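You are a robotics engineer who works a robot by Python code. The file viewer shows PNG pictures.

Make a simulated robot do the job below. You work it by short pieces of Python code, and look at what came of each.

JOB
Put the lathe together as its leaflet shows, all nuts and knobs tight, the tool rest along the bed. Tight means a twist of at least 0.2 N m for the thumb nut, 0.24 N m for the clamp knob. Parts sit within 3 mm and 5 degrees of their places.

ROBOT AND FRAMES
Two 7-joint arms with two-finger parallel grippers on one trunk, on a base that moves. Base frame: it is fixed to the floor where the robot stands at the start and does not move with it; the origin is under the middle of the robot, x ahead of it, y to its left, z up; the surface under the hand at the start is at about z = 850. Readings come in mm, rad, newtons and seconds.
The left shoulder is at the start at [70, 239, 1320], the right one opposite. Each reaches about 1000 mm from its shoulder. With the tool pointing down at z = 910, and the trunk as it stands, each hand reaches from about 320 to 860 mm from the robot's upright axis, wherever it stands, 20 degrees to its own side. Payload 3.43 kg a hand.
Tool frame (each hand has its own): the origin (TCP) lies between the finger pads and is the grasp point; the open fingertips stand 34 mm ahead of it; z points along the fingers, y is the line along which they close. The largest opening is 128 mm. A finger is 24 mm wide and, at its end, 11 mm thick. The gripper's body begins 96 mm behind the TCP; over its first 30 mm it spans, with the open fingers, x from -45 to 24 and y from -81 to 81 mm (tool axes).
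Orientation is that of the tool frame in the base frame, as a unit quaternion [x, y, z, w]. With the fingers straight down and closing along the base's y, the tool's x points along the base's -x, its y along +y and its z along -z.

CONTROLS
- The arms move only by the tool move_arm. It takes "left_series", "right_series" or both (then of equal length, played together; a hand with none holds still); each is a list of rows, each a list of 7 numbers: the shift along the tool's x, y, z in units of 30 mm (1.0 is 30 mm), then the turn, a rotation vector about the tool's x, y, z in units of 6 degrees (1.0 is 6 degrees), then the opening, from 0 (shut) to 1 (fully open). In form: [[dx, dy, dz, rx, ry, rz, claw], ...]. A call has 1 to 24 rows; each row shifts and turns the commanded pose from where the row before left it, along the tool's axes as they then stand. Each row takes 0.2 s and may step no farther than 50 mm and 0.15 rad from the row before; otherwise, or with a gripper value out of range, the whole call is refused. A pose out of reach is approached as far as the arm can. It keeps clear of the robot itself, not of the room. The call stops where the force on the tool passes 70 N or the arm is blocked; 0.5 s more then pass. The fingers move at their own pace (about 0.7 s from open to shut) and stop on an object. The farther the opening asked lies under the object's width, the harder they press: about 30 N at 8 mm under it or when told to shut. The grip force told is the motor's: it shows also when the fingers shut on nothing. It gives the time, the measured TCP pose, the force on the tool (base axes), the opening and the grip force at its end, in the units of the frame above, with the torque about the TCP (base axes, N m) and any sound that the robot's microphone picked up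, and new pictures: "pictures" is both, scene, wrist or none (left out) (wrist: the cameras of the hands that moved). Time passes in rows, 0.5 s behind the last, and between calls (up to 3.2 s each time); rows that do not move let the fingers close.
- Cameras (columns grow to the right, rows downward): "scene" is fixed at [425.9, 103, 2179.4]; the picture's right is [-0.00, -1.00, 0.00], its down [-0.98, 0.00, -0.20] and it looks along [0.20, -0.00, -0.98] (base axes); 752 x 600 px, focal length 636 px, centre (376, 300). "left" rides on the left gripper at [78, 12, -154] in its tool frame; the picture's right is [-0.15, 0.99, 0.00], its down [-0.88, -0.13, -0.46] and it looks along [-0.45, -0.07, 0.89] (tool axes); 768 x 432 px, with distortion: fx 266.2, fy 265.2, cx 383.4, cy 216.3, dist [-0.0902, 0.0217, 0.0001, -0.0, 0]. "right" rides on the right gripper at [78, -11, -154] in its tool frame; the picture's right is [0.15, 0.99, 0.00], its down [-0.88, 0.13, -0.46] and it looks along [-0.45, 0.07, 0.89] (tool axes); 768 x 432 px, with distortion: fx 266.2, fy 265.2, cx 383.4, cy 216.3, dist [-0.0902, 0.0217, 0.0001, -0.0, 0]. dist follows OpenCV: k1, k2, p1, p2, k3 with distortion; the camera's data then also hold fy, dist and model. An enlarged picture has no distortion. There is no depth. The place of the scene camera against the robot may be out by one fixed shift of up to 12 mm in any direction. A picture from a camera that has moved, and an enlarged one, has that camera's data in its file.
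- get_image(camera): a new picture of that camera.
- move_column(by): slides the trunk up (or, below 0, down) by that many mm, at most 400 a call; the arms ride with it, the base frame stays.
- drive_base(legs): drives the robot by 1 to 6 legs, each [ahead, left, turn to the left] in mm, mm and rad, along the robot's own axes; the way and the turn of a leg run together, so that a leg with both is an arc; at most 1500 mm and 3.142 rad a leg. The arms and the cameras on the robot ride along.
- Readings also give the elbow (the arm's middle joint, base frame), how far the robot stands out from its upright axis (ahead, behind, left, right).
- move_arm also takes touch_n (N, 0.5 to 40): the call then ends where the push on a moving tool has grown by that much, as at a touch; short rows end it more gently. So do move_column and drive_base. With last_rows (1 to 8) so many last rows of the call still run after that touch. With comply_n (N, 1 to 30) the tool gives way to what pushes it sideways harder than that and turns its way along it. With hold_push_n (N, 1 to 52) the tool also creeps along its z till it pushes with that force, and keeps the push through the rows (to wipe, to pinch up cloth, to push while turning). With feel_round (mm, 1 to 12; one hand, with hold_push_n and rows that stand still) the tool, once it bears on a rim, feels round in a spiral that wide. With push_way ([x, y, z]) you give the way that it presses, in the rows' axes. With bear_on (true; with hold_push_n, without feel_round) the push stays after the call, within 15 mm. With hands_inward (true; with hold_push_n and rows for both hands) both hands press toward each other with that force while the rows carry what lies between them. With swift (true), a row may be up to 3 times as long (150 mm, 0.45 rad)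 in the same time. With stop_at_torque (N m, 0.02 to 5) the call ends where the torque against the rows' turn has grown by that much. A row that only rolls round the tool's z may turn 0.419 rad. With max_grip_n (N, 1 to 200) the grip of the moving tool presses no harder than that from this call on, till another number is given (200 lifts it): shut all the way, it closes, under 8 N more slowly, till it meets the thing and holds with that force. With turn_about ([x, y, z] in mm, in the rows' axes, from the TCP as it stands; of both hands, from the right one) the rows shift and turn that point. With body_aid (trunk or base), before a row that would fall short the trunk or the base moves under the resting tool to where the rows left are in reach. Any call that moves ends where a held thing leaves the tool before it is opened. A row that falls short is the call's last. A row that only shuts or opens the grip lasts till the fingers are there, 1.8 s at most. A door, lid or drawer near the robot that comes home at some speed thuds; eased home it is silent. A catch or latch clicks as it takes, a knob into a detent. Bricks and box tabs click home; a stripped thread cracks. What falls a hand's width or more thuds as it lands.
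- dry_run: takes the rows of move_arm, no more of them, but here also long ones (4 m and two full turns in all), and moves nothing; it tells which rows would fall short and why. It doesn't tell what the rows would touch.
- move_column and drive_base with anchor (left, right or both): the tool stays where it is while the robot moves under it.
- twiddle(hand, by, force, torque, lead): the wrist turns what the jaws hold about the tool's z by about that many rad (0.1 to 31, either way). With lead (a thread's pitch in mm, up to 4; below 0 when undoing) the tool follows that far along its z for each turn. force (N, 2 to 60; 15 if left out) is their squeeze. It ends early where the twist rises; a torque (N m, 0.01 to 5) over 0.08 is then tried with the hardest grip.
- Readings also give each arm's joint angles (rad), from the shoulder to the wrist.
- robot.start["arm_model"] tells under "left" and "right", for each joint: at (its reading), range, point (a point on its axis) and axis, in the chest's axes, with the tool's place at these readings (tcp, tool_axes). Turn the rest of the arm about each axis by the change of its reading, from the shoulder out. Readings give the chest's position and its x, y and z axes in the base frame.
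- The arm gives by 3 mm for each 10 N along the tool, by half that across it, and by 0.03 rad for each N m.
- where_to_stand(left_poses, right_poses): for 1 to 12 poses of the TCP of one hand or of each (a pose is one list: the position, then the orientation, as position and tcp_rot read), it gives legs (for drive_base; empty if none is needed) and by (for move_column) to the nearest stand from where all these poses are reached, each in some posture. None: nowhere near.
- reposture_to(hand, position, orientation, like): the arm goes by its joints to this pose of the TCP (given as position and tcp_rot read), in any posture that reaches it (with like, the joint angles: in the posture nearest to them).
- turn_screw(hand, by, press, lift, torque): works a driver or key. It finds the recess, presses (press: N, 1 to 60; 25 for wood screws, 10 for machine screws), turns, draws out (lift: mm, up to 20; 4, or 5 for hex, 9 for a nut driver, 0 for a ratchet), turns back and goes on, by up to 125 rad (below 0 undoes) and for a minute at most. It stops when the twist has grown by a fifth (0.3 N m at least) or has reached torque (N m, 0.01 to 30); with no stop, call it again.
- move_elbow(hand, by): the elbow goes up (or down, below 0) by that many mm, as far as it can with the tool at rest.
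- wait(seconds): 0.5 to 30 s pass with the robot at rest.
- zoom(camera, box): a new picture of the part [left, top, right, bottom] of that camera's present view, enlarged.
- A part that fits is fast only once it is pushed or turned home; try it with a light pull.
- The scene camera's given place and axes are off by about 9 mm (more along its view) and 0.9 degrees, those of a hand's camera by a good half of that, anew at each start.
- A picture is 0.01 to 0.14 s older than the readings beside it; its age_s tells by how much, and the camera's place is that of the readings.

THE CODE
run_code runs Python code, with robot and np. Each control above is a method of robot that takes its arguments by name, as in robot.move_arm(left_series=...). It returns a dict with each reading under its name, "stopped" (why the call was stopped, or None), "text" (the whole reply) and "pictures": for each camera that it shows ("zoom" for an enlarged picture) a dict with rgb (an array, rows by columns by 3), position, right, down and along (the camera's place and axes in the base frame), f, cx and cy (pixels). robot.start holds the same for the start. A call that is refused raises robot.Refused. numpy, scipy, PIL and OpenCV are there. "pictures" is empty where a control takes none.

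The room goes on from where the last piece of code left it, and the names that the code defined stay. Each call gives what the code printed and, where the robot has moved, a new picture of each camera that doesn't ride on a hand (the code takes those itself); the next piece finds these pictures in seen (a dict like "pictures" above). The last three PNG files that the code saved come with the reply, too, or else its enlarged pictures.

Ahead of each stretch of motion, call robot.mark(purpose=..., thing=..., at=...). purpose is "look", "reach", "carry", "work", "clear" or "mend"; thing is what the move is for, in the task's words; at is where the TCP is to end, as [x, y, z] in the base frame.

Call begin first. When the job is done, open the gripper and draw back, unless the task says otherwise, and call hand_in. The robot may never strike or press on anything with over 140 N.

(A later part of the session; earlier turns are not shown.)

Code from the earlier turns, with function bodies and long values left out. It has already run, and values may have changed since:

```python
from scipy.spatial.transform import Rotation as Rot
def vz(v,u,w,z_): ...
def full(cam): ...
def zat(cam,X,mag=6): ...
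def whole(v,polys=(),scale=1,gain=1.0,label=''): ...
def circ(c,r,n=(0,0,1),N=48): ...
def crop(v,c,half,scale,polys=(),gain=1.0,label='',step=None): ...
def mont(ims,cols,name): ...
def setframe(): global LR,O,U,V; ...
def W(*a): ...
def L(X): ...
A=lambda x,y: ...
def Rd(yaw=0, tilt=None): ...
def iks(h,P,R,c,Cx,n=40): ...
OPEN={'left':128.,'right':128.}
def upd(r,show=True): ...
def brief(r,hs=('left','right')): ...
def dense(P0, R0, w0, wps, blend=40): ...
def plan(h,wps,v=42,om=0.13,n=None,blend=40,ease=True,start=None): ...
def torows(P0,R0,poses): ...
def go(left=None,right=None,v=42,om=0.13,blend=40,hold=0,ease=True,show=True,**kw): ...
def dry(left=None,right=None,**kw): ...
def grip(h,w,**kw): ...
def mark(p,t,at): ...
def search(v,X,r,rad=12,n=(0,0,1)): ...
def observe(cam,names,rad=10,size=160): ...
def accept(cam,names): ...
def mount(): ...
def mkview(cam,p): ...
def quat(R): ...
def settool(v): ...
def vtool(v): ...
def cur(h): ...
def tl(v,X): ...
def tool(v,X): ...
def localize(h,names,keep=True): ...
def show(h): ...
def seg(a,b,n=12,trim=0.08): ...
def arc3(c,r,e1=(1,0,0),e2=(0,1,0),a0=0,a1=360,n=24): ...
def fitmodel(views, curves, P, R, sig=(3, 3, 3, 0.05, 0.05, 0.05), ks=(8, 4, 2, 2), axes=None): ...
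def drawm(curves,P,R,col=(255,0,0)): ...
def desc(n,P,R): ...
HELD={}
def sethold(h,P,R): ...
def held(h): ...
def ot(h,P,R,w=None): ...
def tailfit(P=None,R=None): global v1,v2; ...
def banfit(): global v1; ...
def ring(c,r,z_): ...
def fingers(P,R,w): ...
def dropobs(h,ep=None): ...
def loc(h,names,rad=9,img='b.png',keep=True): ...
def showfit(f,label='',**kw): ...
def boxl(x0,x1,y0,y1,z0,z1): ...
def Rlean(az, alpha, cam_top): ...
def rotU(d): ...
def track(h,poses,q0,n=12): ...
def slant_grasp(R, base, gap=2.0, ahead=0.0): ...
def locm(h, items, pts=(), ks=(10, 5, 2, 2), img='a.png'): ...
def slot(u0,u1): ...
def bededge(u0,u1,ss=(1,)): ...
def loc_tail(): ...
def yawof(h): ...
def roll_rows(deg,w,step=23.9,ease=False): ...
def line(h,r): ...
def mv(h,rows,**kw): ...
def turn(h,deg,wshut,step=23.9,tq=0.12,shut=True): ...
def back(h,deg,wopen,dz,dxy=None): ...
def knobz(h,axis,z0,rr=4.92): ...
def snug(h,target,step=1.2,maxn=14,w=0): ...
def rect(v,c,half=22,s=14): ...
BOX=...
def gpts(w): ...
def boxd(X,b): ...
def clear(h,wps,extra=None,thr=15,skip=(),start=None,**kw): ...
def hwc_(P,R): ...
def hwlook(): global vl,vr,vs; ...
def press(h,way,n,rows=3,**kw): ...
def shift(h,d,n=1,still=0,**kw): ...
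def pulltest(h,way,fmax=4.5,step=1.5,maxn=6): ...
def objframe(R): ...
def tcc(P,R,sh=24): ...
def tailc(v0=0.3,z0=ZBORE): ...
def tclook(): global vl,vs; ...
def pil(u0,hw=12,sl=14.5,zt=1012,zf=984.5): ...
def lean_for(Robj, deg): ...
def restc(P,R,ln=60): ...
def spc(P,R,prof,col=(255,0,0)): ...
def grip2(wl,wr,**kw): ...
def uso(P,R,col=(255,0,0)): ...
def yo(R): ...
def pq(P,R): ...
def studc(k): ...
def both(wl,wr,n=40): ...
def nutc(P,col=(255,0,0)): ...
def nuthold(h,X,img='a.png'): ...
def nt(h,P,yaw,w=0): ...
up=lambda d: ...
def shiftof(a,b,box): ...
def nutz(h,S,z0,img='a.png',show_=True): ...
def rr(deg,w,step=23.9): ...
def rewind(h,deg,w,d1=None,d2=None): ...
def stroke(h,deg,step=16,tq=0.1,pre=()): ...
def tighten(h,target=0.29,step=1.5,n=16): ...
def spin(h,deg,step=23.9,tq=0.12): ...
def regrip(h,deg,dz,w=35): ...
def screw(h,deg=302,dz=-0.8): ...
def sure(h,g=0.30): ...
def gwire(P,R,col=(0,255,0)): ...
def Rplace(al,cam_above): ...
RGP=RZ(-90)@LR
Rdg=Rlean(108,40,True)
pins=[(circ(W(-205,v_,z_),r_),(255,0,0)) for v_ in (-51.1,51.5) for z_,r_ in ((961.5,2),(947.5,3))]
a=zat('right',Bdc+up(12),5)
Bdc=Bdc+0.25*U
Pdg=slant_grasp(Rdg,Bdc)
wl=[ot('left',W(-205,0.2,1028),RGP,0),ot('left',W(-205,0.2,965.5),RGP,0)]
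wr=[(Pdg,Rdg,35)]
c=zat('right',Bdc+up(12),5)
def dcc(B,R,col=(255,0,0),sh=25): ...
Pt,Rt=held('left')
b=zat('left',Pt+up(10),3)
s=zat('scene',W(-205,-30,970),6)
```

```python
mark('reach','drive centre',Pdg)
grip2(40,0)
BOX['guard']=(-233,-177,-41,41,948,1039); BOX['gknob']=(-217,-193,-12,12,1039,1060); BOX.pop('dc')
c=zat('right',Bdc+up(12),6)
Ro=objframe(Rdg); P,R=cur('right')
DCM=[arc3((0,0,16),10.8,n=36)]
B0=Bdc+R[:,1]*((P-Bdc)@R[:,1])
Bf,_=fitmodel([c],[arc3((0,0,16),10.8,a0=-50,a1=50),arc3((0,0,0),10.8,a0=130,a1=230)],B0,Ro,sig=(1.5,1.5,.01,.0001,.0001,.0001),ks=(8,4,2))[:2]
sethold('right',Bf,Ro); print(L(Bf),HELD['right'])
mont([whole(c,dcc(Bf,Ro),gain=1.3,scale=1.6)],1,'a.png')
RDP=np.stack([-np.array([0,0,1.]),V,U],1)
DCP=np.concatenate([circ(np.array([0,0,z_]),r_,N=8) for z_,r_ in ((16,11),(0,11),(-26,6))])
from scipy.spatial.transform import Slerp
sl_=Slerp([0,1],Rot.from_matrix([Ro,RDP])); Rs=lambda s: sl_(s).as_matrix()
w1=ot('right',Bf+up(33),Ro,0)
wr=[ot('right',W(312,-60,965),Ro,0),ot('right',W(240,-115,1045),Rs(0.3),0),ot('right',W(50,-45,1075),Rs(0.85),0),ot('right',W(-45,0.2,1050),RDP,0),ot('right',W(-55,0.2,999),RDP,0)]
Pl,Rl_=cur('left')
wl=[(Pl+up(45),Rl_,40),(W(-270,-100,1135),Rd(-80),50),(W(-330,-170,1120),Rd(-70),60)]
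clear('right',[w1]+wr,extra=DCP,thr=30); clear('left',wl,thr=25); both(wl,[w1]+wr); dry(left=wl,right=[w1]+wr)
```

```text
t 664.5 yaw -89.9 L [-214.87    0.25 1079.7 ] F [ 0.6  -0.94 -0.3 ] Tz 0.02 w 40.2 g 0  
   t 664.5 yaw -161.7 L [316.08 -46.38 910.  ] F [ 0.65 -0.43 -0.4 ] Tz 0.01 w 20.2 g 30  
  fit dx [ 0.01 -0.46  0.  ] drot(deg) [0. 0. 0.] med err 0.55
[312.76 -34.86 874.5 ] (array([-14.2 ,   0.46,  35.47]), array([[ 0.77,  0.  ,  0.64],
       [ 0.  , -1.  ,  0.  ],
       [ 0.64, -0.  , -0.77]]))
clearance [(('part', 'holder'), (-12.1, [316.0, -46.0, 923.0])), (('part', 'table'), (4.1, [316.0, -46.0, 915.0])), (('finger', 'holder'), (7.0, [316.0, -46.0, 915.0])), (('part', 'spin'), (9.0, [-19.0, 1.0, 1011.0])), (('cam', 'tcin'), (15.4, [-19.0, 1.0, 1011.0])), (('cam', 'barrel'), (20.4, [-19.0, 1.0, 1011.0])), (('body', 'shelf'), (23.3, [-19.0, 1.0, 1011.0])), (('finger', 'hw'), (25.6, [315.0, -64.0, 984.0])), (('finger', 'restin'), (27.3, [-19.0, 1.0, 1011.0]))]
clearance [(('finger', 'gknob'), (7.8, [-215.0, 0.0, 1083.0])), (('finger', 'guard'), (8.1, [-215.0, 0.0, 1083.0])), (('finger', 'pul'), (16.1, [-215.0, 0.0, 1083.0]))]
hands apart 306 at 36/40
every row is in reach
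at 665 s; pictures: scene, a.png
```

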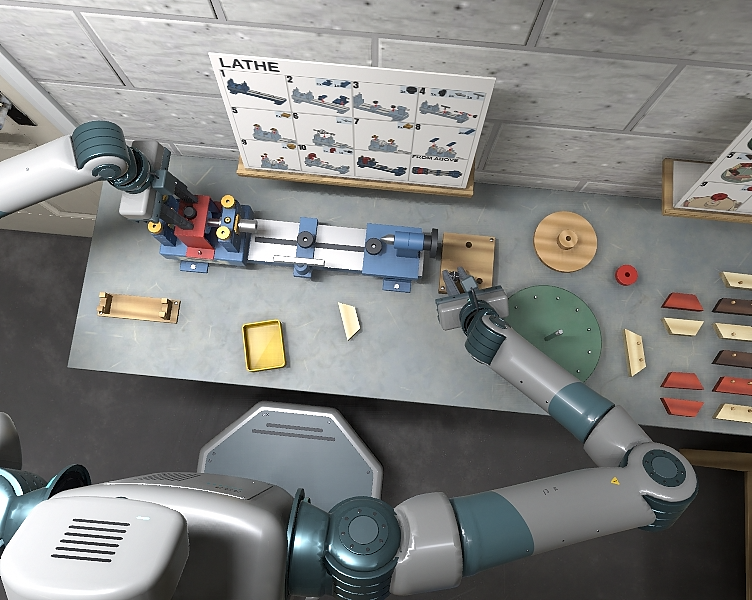

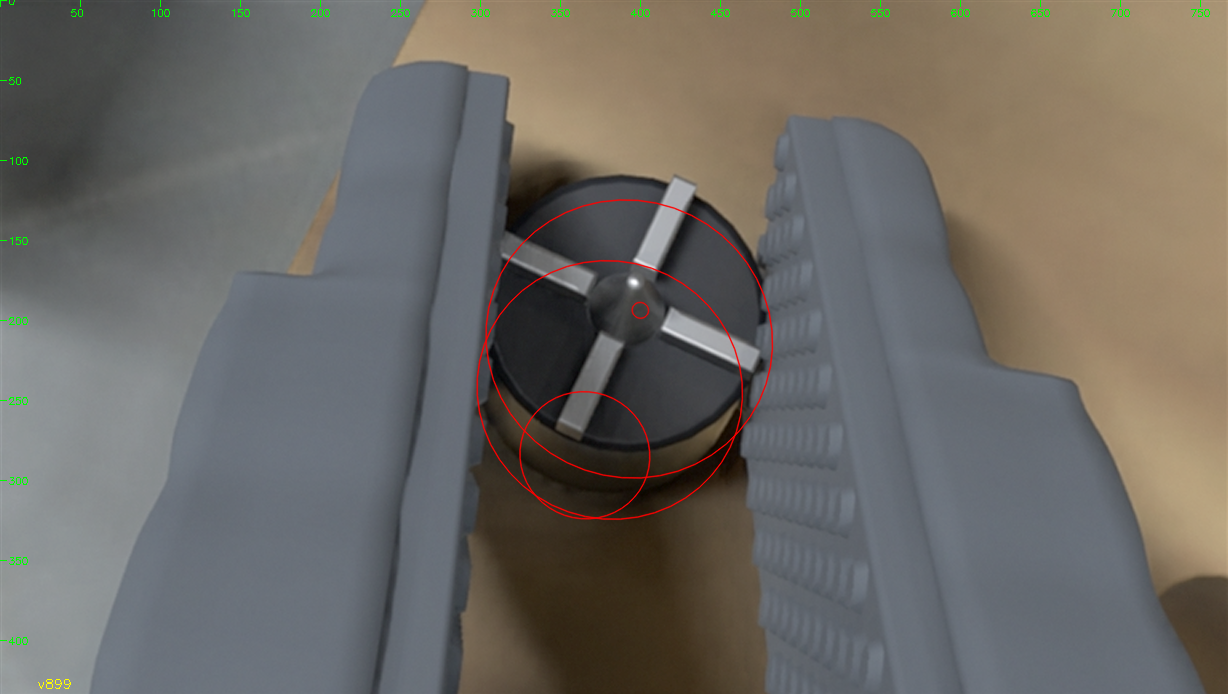

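```python
v_,x_,y_=A(633,283); t1=vz(v_,x_,y_,898.0)
v_,x_,y_=A(626,313); t2=vz(v_,x_,y_,890.5)
print(L(t1),L(t2))
B0=np.r_[((t1+t2)/2)[:2],874.5]
Bf,_=fitmodel([c],[arc3((0,0,16),10.7,a0=-50,a1=50),arc3((0,0,16),10.7,a0=130,a1=230)],B0,Ro,sig=(.5,.5,.01,.0001,.0001,.0001),ks=(3,2))[:2]
sethold('right',Bf,Ro); print(L(Bf),HELD['right'][0])
mont([whole(c,dcc(Bf,Ro),gain=1.3,scale=1.6)],1,'a.png')
w1=ot('right',Bf+up(33),Ro,0)
wr=[ot('right',W(316,-62,965),Ro,0),ot('right',W(245,-118,1045),Rs(0.3),0),ot('right',W(50,-45,1075),Rs(0.85),0),ot('right',W(-47,0,1050),RDP,0),ot('right',W(-56,0,1001),RDP,0)]
clear('right',[w1]+wr,extra=DCP,thr=30)
```

```text
[311.47 -33.21 898.  ] [311.75 -33.26 890.5 ]
  fit dx [ 0.08 -0.43  0.  ] drot(deg) [-0. -0.  0.] med err 0.62
[311.99 -33.02 874.5 ] [-12.68   0.3   36.75]
clearance [(('part', 'holder'), (-12.1, [316.0, -46.0, 923.0])), (('part', 'table'), (4.1, [316.0, -46.0, 915.0])), (('finger', 'holder'), (7.0, [316.0, -46.0, 915.0])), (('part', 'spin'), (8.0, [-20.0, 0.0, 1015.0])), (('cam', 'tcin'), (19.4, [-20.0, 0.0, 1015.0])), (('cam', 'barrel'), (24.3, [-20.0, 0.0, 1015.0])), (('body', 'shelf'), (24.4, [-20.0, 0.0, 1015.0])), (('finger', 'restin'), (29.2, [-20.0, 0.0, 1015.0])), (('finger', 'hw'), (29.6, [318.0, -66.0, 983.0]))]
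at 665 s; pictures: a.png
```

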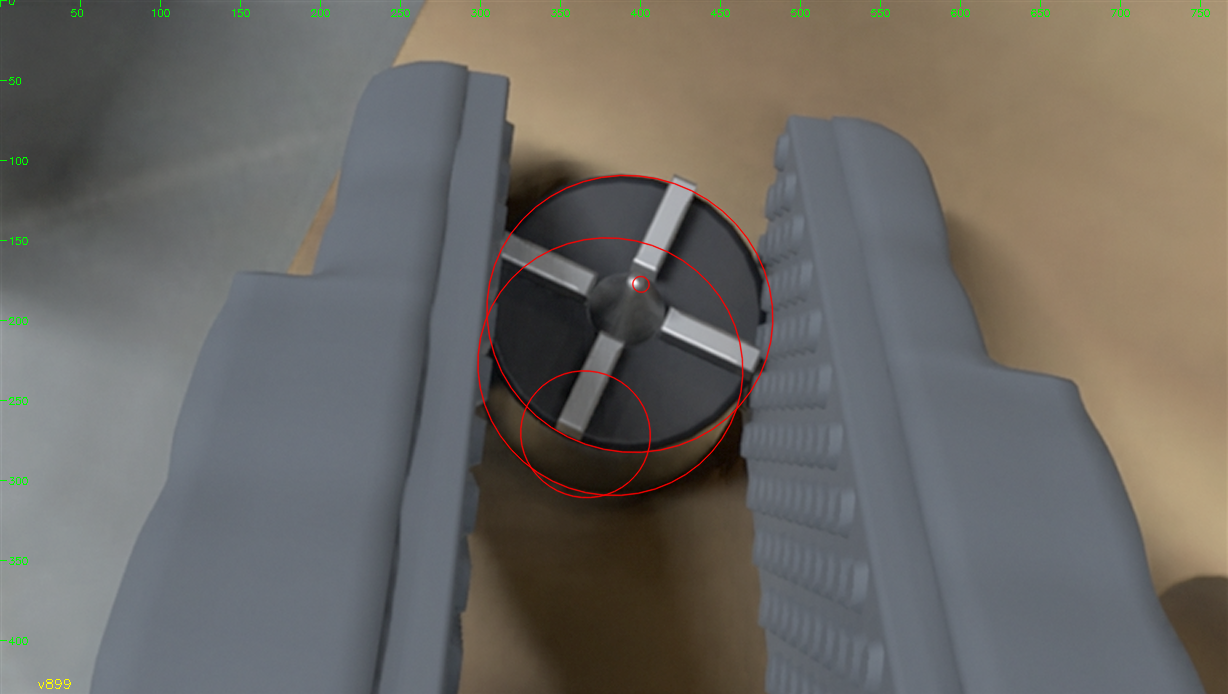

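```python
HELD['right'][0][1]=-0.05
Bf=held('right')[0]; w1=ot('right',Bf+up(33),Ro,0)
wr=[ot('right',W(316,-62,965),Ro,0),ot('right',W(245,-118,1045),Rs(0.3),0),ot('right',W(50,-45,1075),Rs(0.85),0),ot('right',W(-47,0,1050),RDP,0),ot('right',W(-55,0,1001),RDP,0)]
mark('carry','drive centre',ot('right',W(-90,0,999),RDP)[0])
r=go(left=[(Pl+up(33),Rl_,40)],right=[w1],v=10,touch_n=10)
if not r['stopped']:
    r=go(left=[(Pl+up(52),Rl_,42)]+wl[1:],right=wr,v=38)
vr=full('right'); vl=full('left')
Pt,Rt=held('right'); print(L(Pt),LR.T@Rt)
nose=[(circ(W(-90,0.2,998.8),r_,U),(0,255,0)) for r_ in (6.3,12)]
a=zat('right',W(-85,0,1005),4); s=zat('scene',W(-70,0,1000),6); b=zat('left',W(-75,0,1000),6)
mont([whole(vr,dcc(Pt,Rt)+nose),whole(a,dcc(Pt,Rt)+nose),crop(s,(376,300),(192,108),2,dcc(Pt,Rt)+nose),whole(b,dcc(Pt,Rt)+nose)],2,'a.png')
```

```text
t 666.5 stopped: None {"left joints allow a turn about the tool's z of": [2.443, -3.316], "right joints allow a turn about the tool's z of": [2.269, -4.363], 'stops so far': '1, the hardest at 78 N'}
  left L [-213.69   -1.44 1109.5 ] z [0.206, -0.006, -0.979] yaw -89.93 F [-0.19 -1.03  0.1 ] T [-0.01  0.02  0.01] w 40.2 g 0.2 q [ 1.47  0.7  -1.36  1.85  1.62 -1.54 -0.42]
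  right L [315.67 -47.22 942.5 ] z [-0.197, 0.613, -0.765] yaw -161.67 F [ 0.37  0.34 -1.3 ] T [ 0.   -0.03 -0.02] w 20.2 g 29.8 q [ 1.01  1.35 -1.54  2.17 -2.57  0.7   0.94]
t 672.5 stopped: None {"left joints allow a turn about the tool's z of": [3.142, -2.793], "right joints allow a turn about the tool's z of": [1.92, -5.411], 'stops so far': '1, the hardest at 78 N'}
  left L [-329.18 -170.7  1119.6 ] z [0.008, 0.005, -1.0] yaw -69.55 F [ 0.54  1.56 -0.3 ] T [0.   0.   0.01] w 59.7 g 0.1 q [ 1.53  1.03 -1.39  2.41  1.66 -1.68  0.17]
  right L [ -18.96    1.77 1017.  ] z [-0.766, 0.003, -0.643] yaw 89.97 F [ 0.51  0.86 -0.5 ] T [ 0.01 -0.04 -0.01] w 20.2 g 29.8 q [ 1.14  0.71 -1.35  1.77 -1.34  0.85  2.38]
[ -55.57    1.4  1003.25] [[-0.  0.  1.]
 [ 0.  1. -0.]
 [-1.  0. -0.]]
at 672 s; pictures: scene, a.png
```

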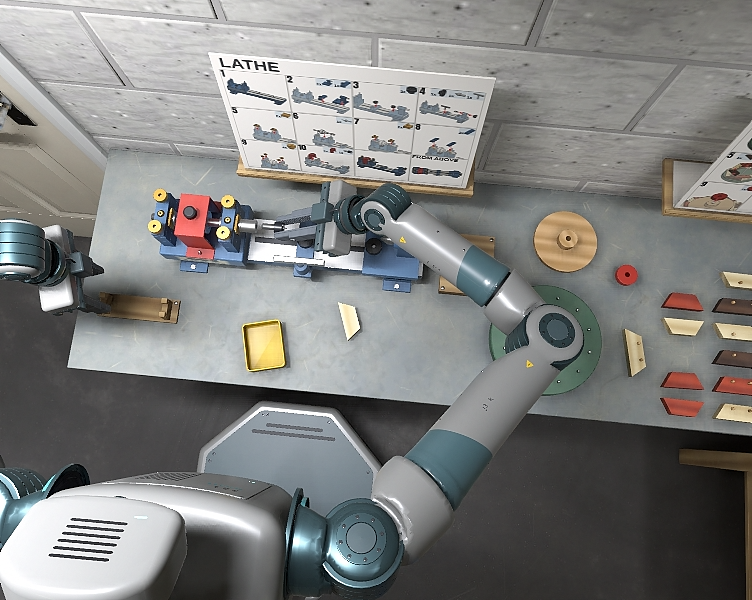

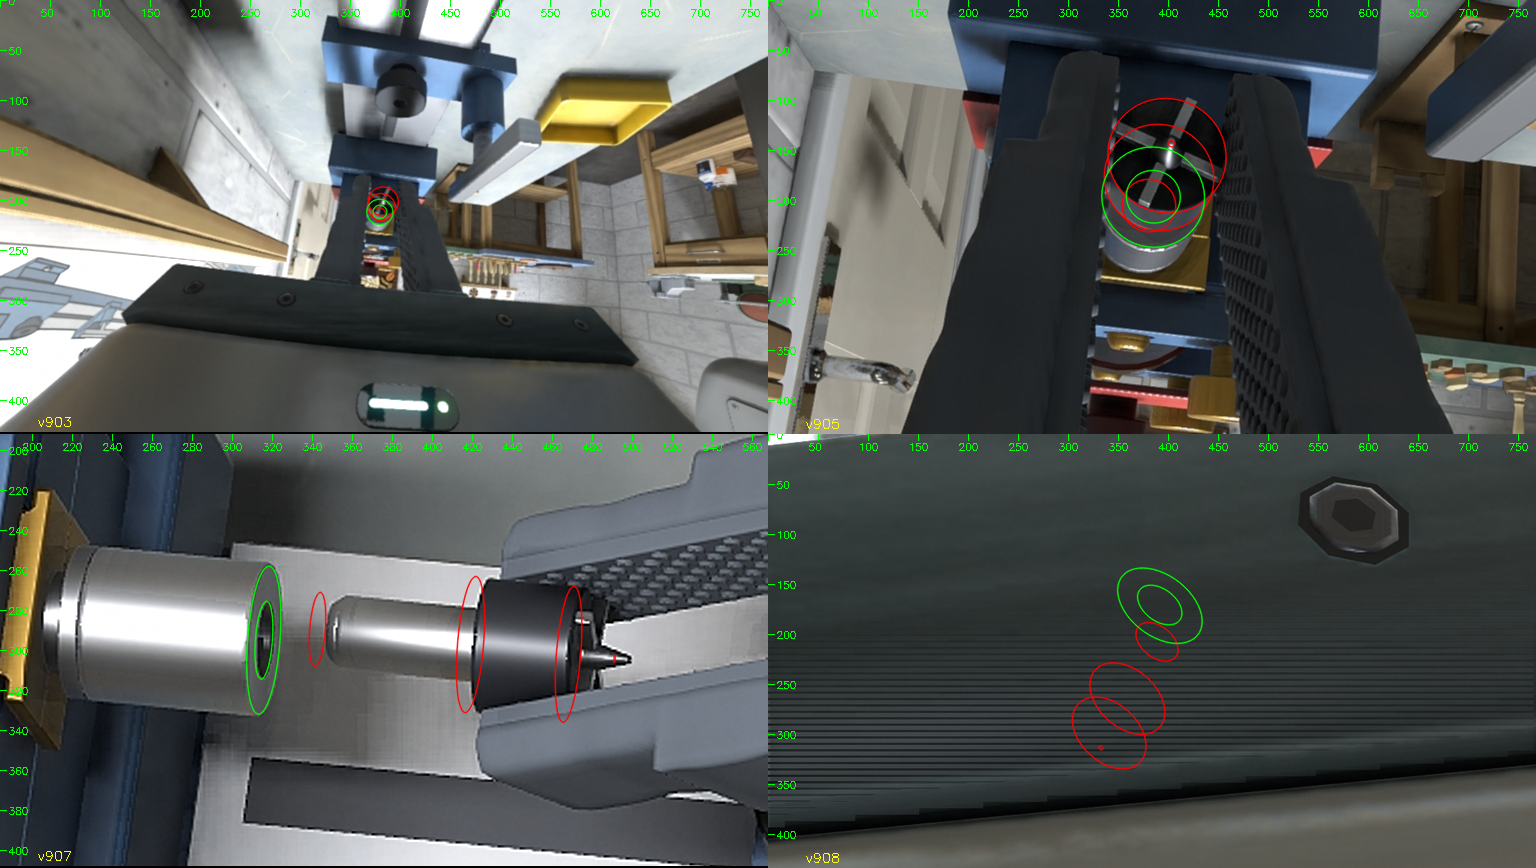

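```python
t_,R_=HELD['right']; HELD['right']=(t_+R_[:,2]*2.3,R_)
Pt,Rt=held('right')
a=zat('right',W(-85,0,1006),6)
nose=[(circ(W(u_,0.2,998.8),r_,U),(0,255,0)) for u_,r_ in ((-90,12),(-119,12),(-122,13))]+[(np.array([W(-124.75,v_,z_) for v_,z_ in ((-18,984.5),(18,984.5),(18,1012.4),(-18,1012.4),(-18,984.5))]),(255,255,0)),(np.array([W(-128,v_,z_) for v_,z_ in ((-43,1012.5),(43,1012.5),(43,1024.5),(-43,1024.5),(-43,1012.5))]),(0,255,255))]
mont([crop(a,(384,200),(130,170),4.5,dcc(Pt,Rt)+nose,gain=1.5),crop(a,(384,200),(90,170),4.5,gain=1.5)],2,'a.png')
```

```text
at 672 s; pictures: none, as the robot has not moved
```

```python
mont([crop(a,(384,200),(130,170),3,dcc(Pt,Rt)+nose,gain=1.5),crop(a,(384,200),(130,170),3,gain=1.5)],2,'a.png')
```

```text
at 672 s; pictures: a.png
```

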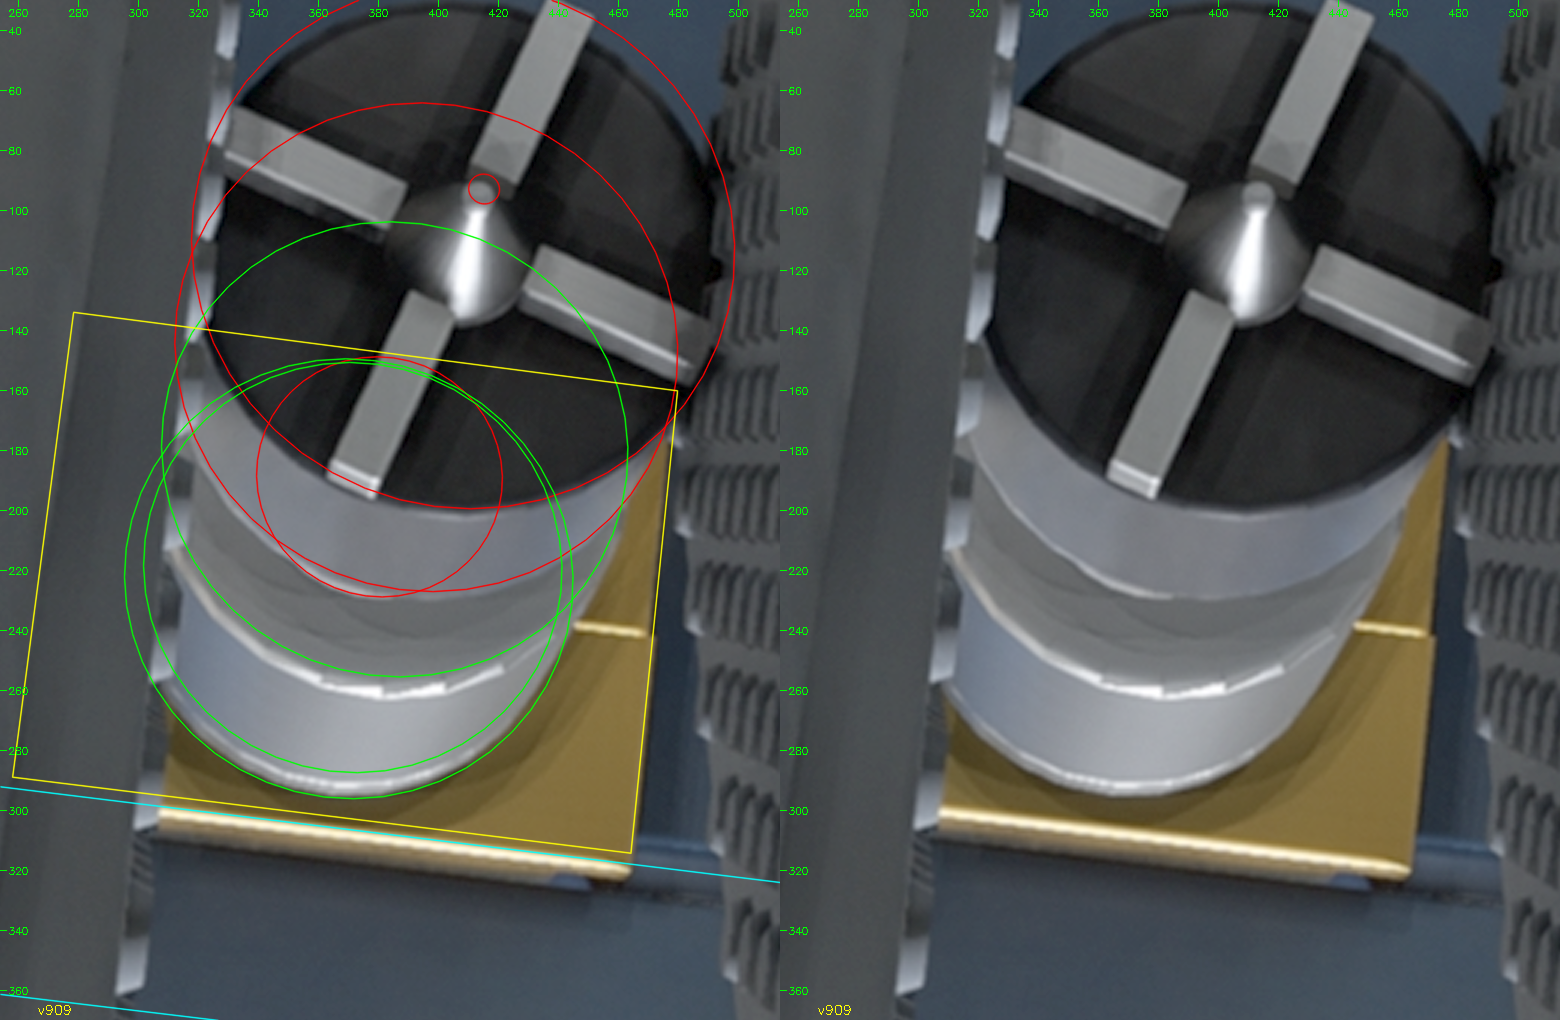

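```python
s0=zat('scene',W(-100,0,1000),6)
Pt,Rt=held('right'); print(L(Pt))
tgt=Pt-0.95*V+up(-3.75)
tl_=L(tgt)
wr=[ot('right',W(-60.5,tl_[1],tl_[2]),RDP,0),ot('right',W(-88.5,tl_[1],tl_[2]),RDP,0)]
r=go(right=wr,v=3.5,blend=2,touch_n=5)
Pt,Rt=held('right'); print(L(Pt))
s=zat('scene',W(-100,0,1000),6); a=zat('right',W(-85,0,1006),6)
mont([crop(s0,(376,300),(192,80),4),crop(s,(376,300),(192,80),4,dcc(Pt,Rt))],1,'a.png')
```

```text
[ -53.27    1.39 1003.25]
t 675.3 stopped: None {"right joints allow a turn about the tool's z of": [0.524, -5.411], 'stops so far': '1, the hardest at 78 N'}
  right L [ -54.64    0.65 1012.2 ] z [-0.766, 0.003, -0.643] yaw 89.97 F [0.23 0.73 0.3 ] T [ 0.01 -0.01  0.02] w 20.2 g 30.0 q [ 1.15  0.65 -1.38  1.76 -1.4   0.82  2.45]
[-88.29   0.71 998.6 ]
at 675 s; pictures: scene, a.png
```

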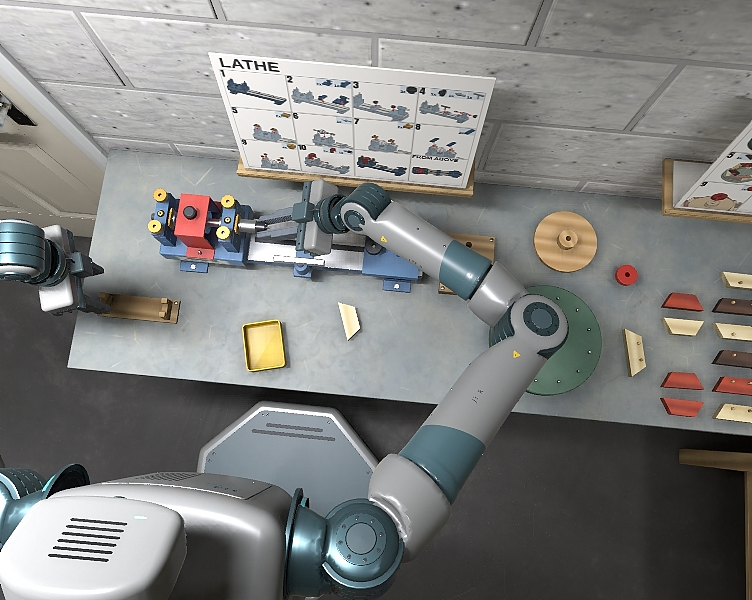

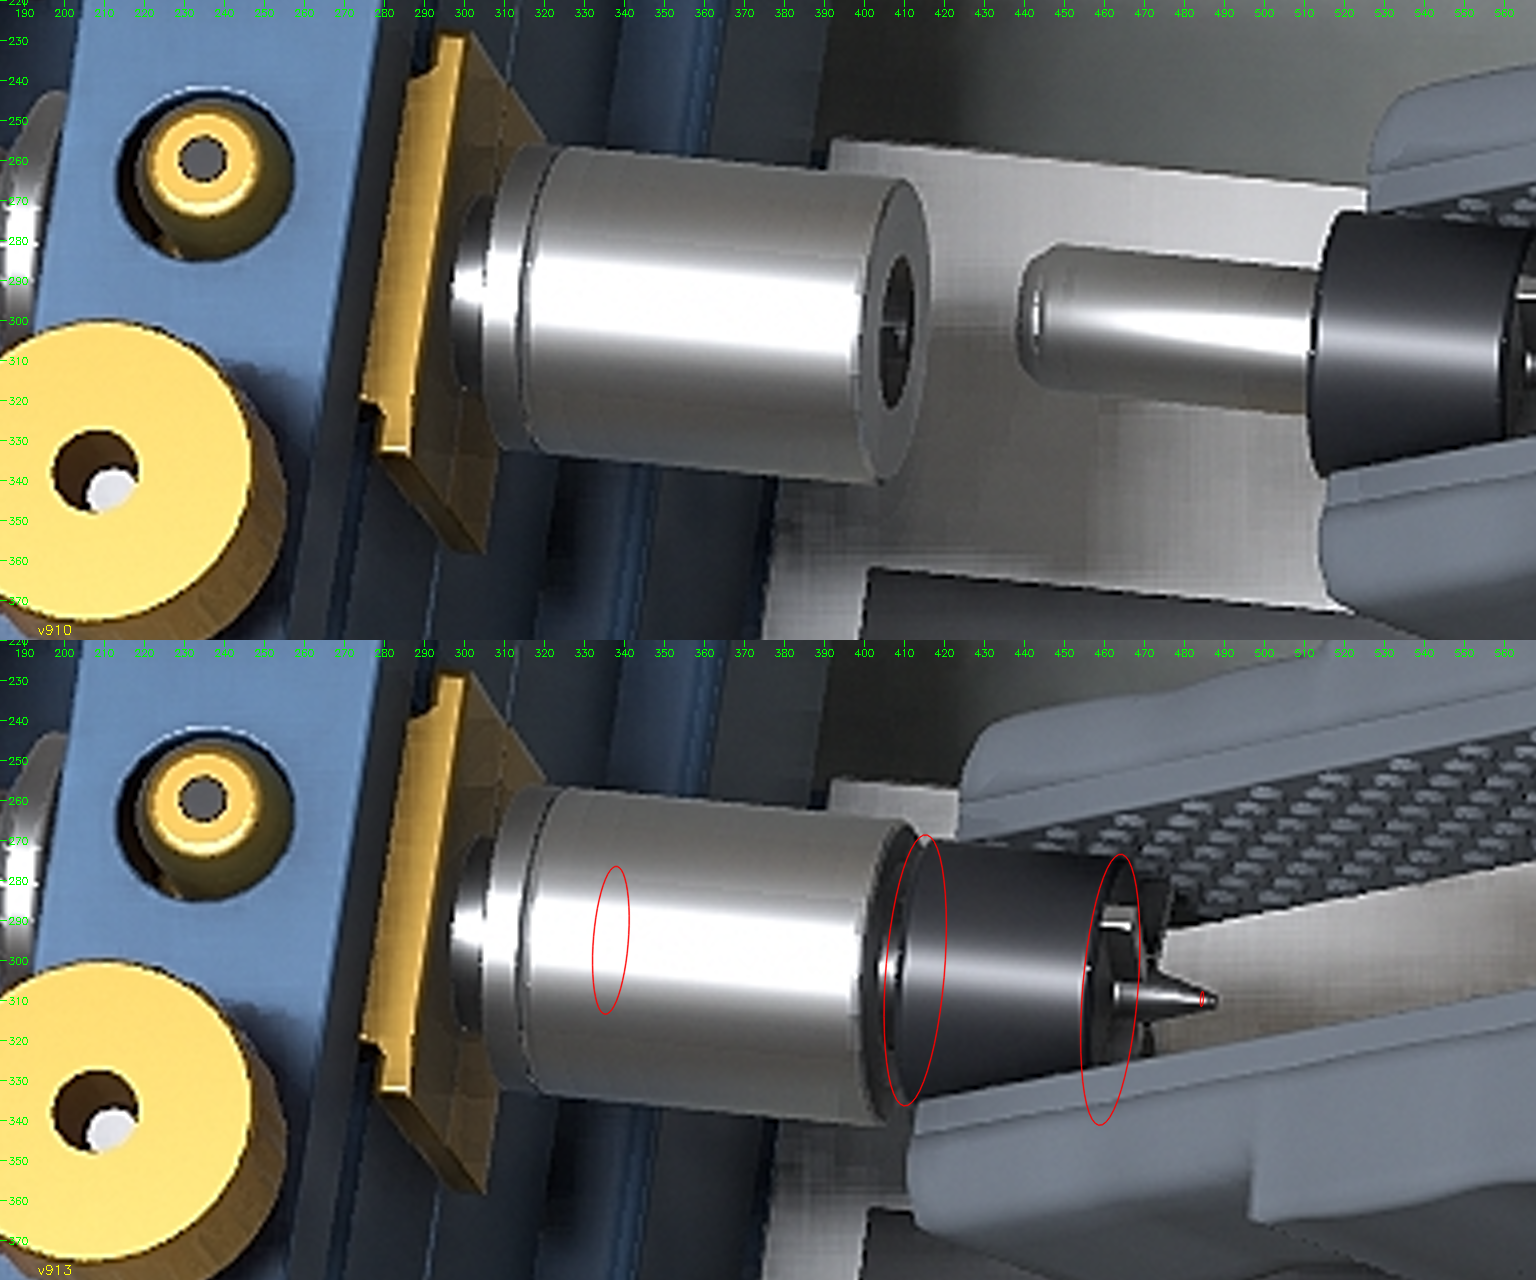

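```python
mark('work','drive centre',cur('right')[0]-3*U)
r=shift('right',-3.2*U,n=4,touch_n=4)
Pt,Rt=held('right'); print(L(Pt))
s2=zat('scene',W(-100,0,1000),6)
mont([crop(s,(376,300),(192,80),4),crop(s2,(376,300),(192,80),4)],1,'a.png')
```

```text
t 676.3 yaw 90.1 L [ -55.39    1.07 1011.9 ] F [ 1.35 -0.36 -2.3 ] Tz 0.08 w 20.2 g 30  
[-89.57   0.44 998.83]
at 676 s; pictures: scene, a.png
```

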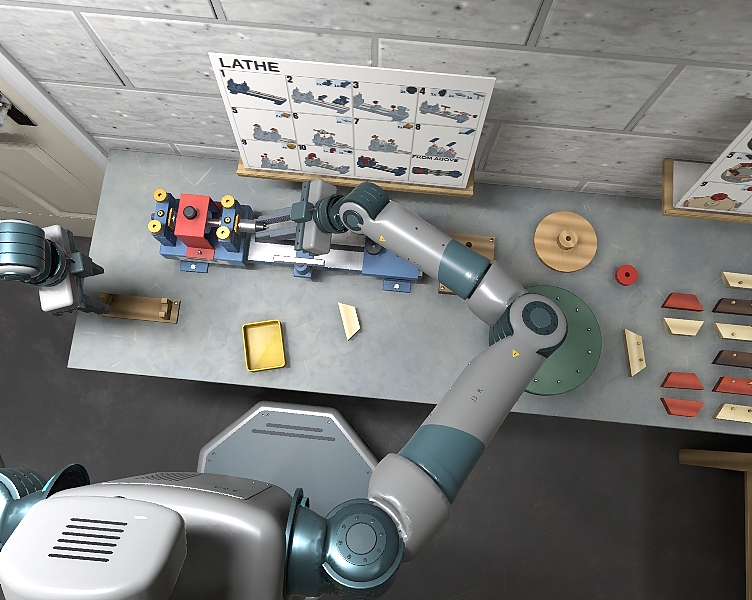

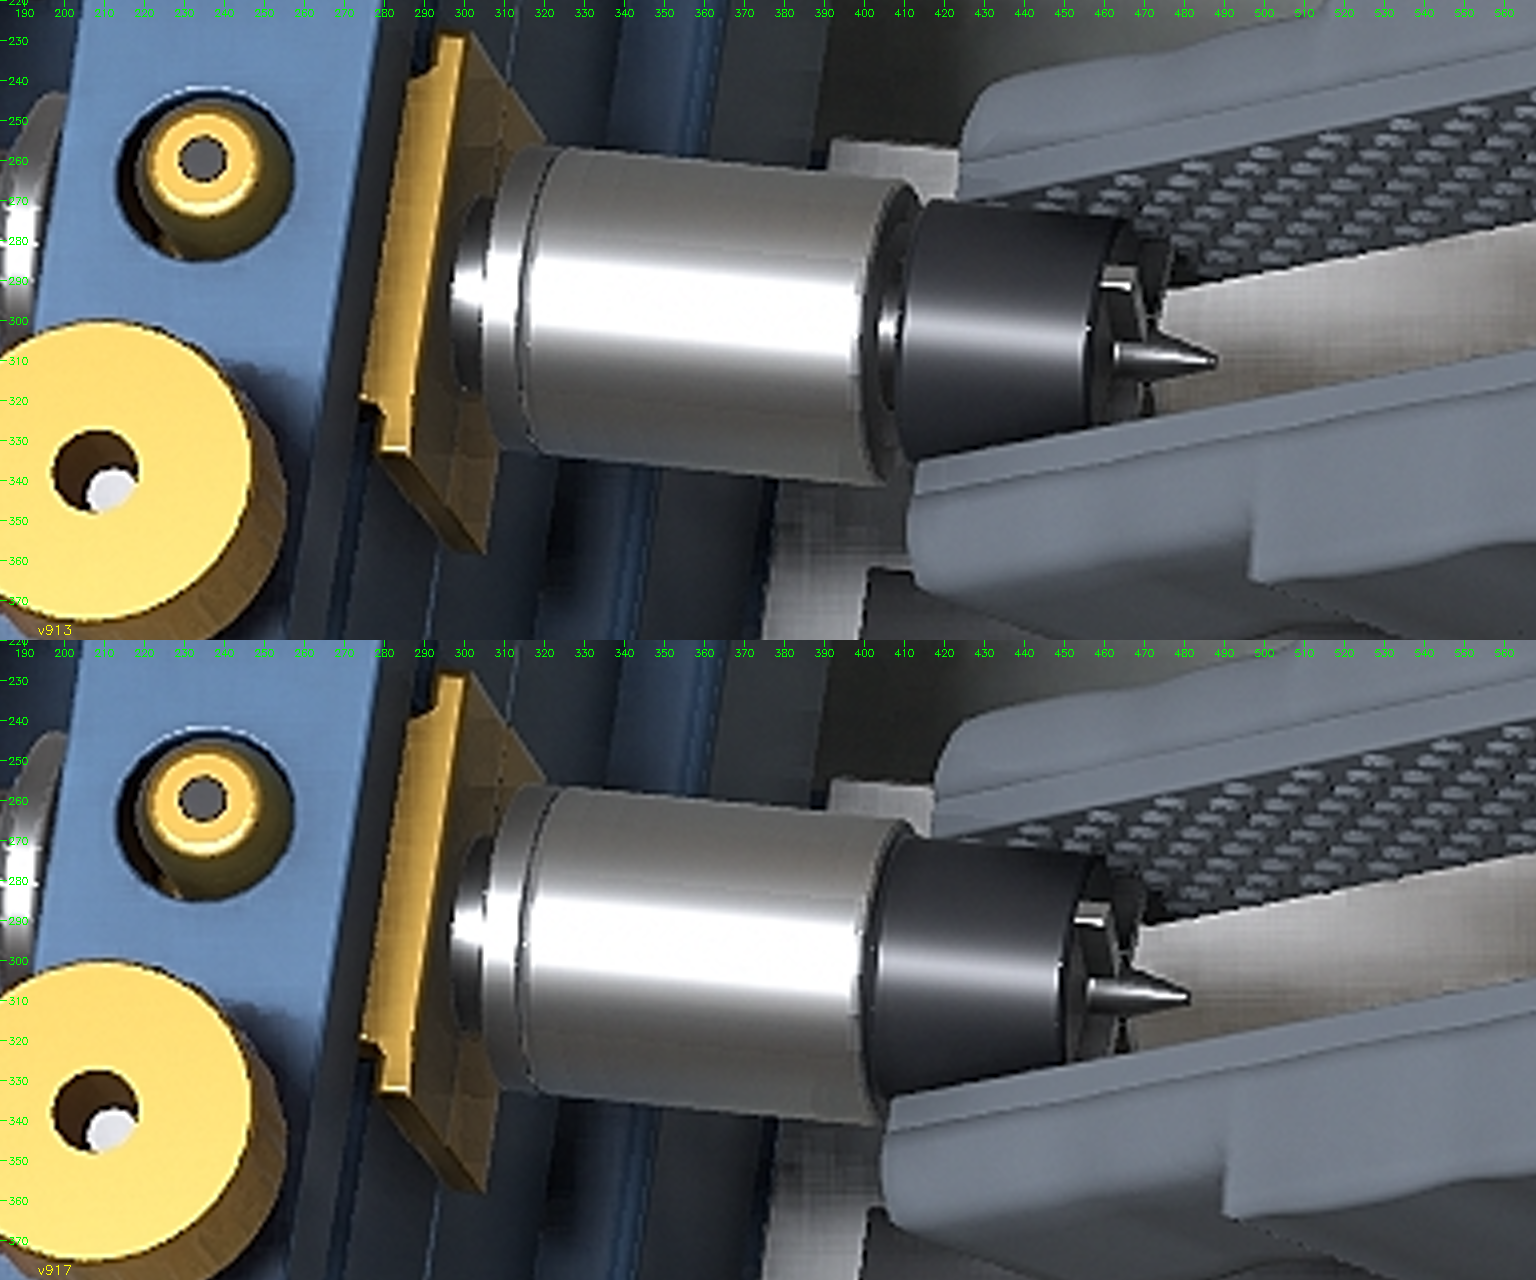

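```python
r=shift('right',-1.3*U,n=2,still=2)
s3=zat('scene',W(-100,0,1000),6)
mont([crop(s2,(376,300),(192,80),4),crop(s3,(376,300),(192,80),4)],1,'a.png')
print(LR.T@np.array(r['right_mean force']) if 'right_mean force' in r else None)
print(shiftof(s2,s3,(306,250,370,346)),shiftof(s2,s3,(430,270,494,330)))
```

```text
t 677.1 yaw 89.9 L [ -55.62    1.35 1012.4 ] F [ 3.71 -0.82 -2.7 ] Tz 0.06 w 20.2 g 30  
[ 2.15 -0.4  -2.43]
((-0.48297792960679686, -0.781700753608483), 0.9712551549697915) ((-0.9621247264600683, -1.5339535059241918), 0.8698165873686473)
at 677 s; pictures: scene, a.png
```

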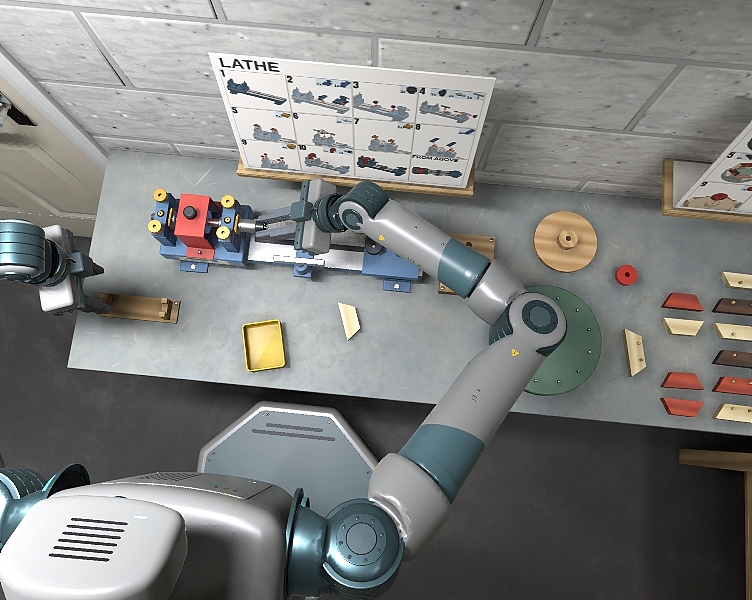

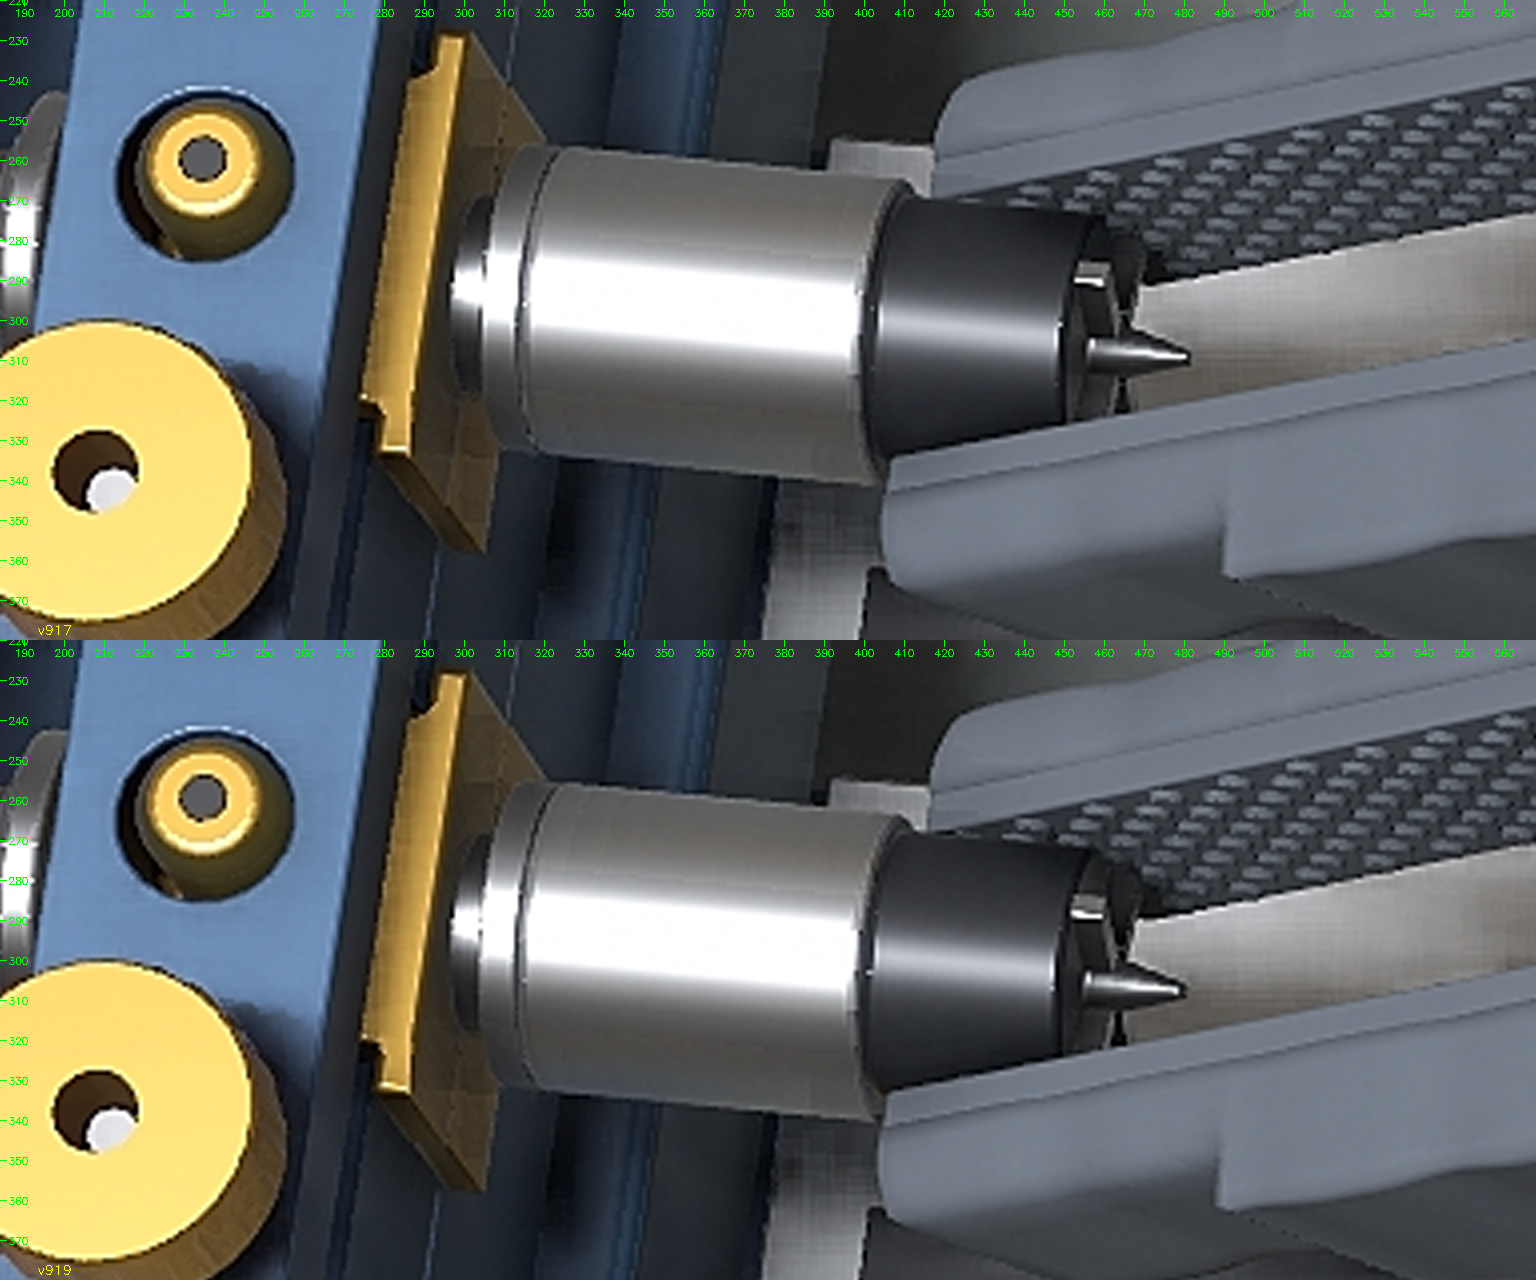

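```python
Pr,Rr_=cur('right')
BOX['dcin']=(-90,-64,-11,11,988,1010)
Rend=Rlean(160,35,False)
wr=[(Pr+up(22)+14*U,Rr_,40),(W(-15,-10,1090),Rr_,45),(W(130,-150,1120),Rr_,55),(W(220,-200,1110),Rr_,60)]
OPEN['right']=38
clear('right',wr,thr=30); dry(right=wr); OPEN['right']=0
mark('clear','drive centre',wr[-1][0])
grip('right',38)
r=go(right=wr)
s4=zat('scene',W(-100,0,1000),6)
h1=zat('scene',W(-190,0,1000),4); h2=zat('scene',W(205,0,990),5)
mont([whole(h1),whole(h2),crop(s4,(376,300),(188,100),2)],2,'a.png')
```

```text
clearance [(('finger', 'spin'), (6.1, [-54.0, 1.0, 1017.0])), (('finger', 'dcin'), (7.6, [-54.0, 1.0, 1017.0])), (('finger', 'restin'), (22.6, [-54.0, 1.0, 1017.0])), (('body', 'shelf'), (24.8, [-54.0, 1.0, 1017.0]))]
every row is in reach
t 677.9 stopped: None {"right joints allow a turn about the tool's z of": [0.524, -5.411], 'stops so far': '1, the hardest at 78 N'}
  right L [ -59.26    0.66 1014.  ] z [-0.763, -0.004, -0.646] yaw 89.83 F [-0.25  0.48  0.6 ] T [ 0.   -0.02 -0.01] w 38.4 g 0.1 q [ 1.16  0.64 -1.38  1.76 -1.41  0.83  2.46]
t 681.5 stopped: None {"right joints allow a turn about the tool's z of": [0.873, -4.887], 'stops so far': '1, the hardest at 78 N'}
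  right L [ 221.68 -200.05 1107.1 ] z [-0.768, -0.005, -0.64] yaw 90.31 F [-0.52  0.15  0.1 ] T [ 0.02 -0.03 -0.03] w 59.4 g 0.0 q [ 1.03  1.52 -1.2   2.26 -0.93  0.94  2.  ]
at 682 s; pictures: scene, a.png
```

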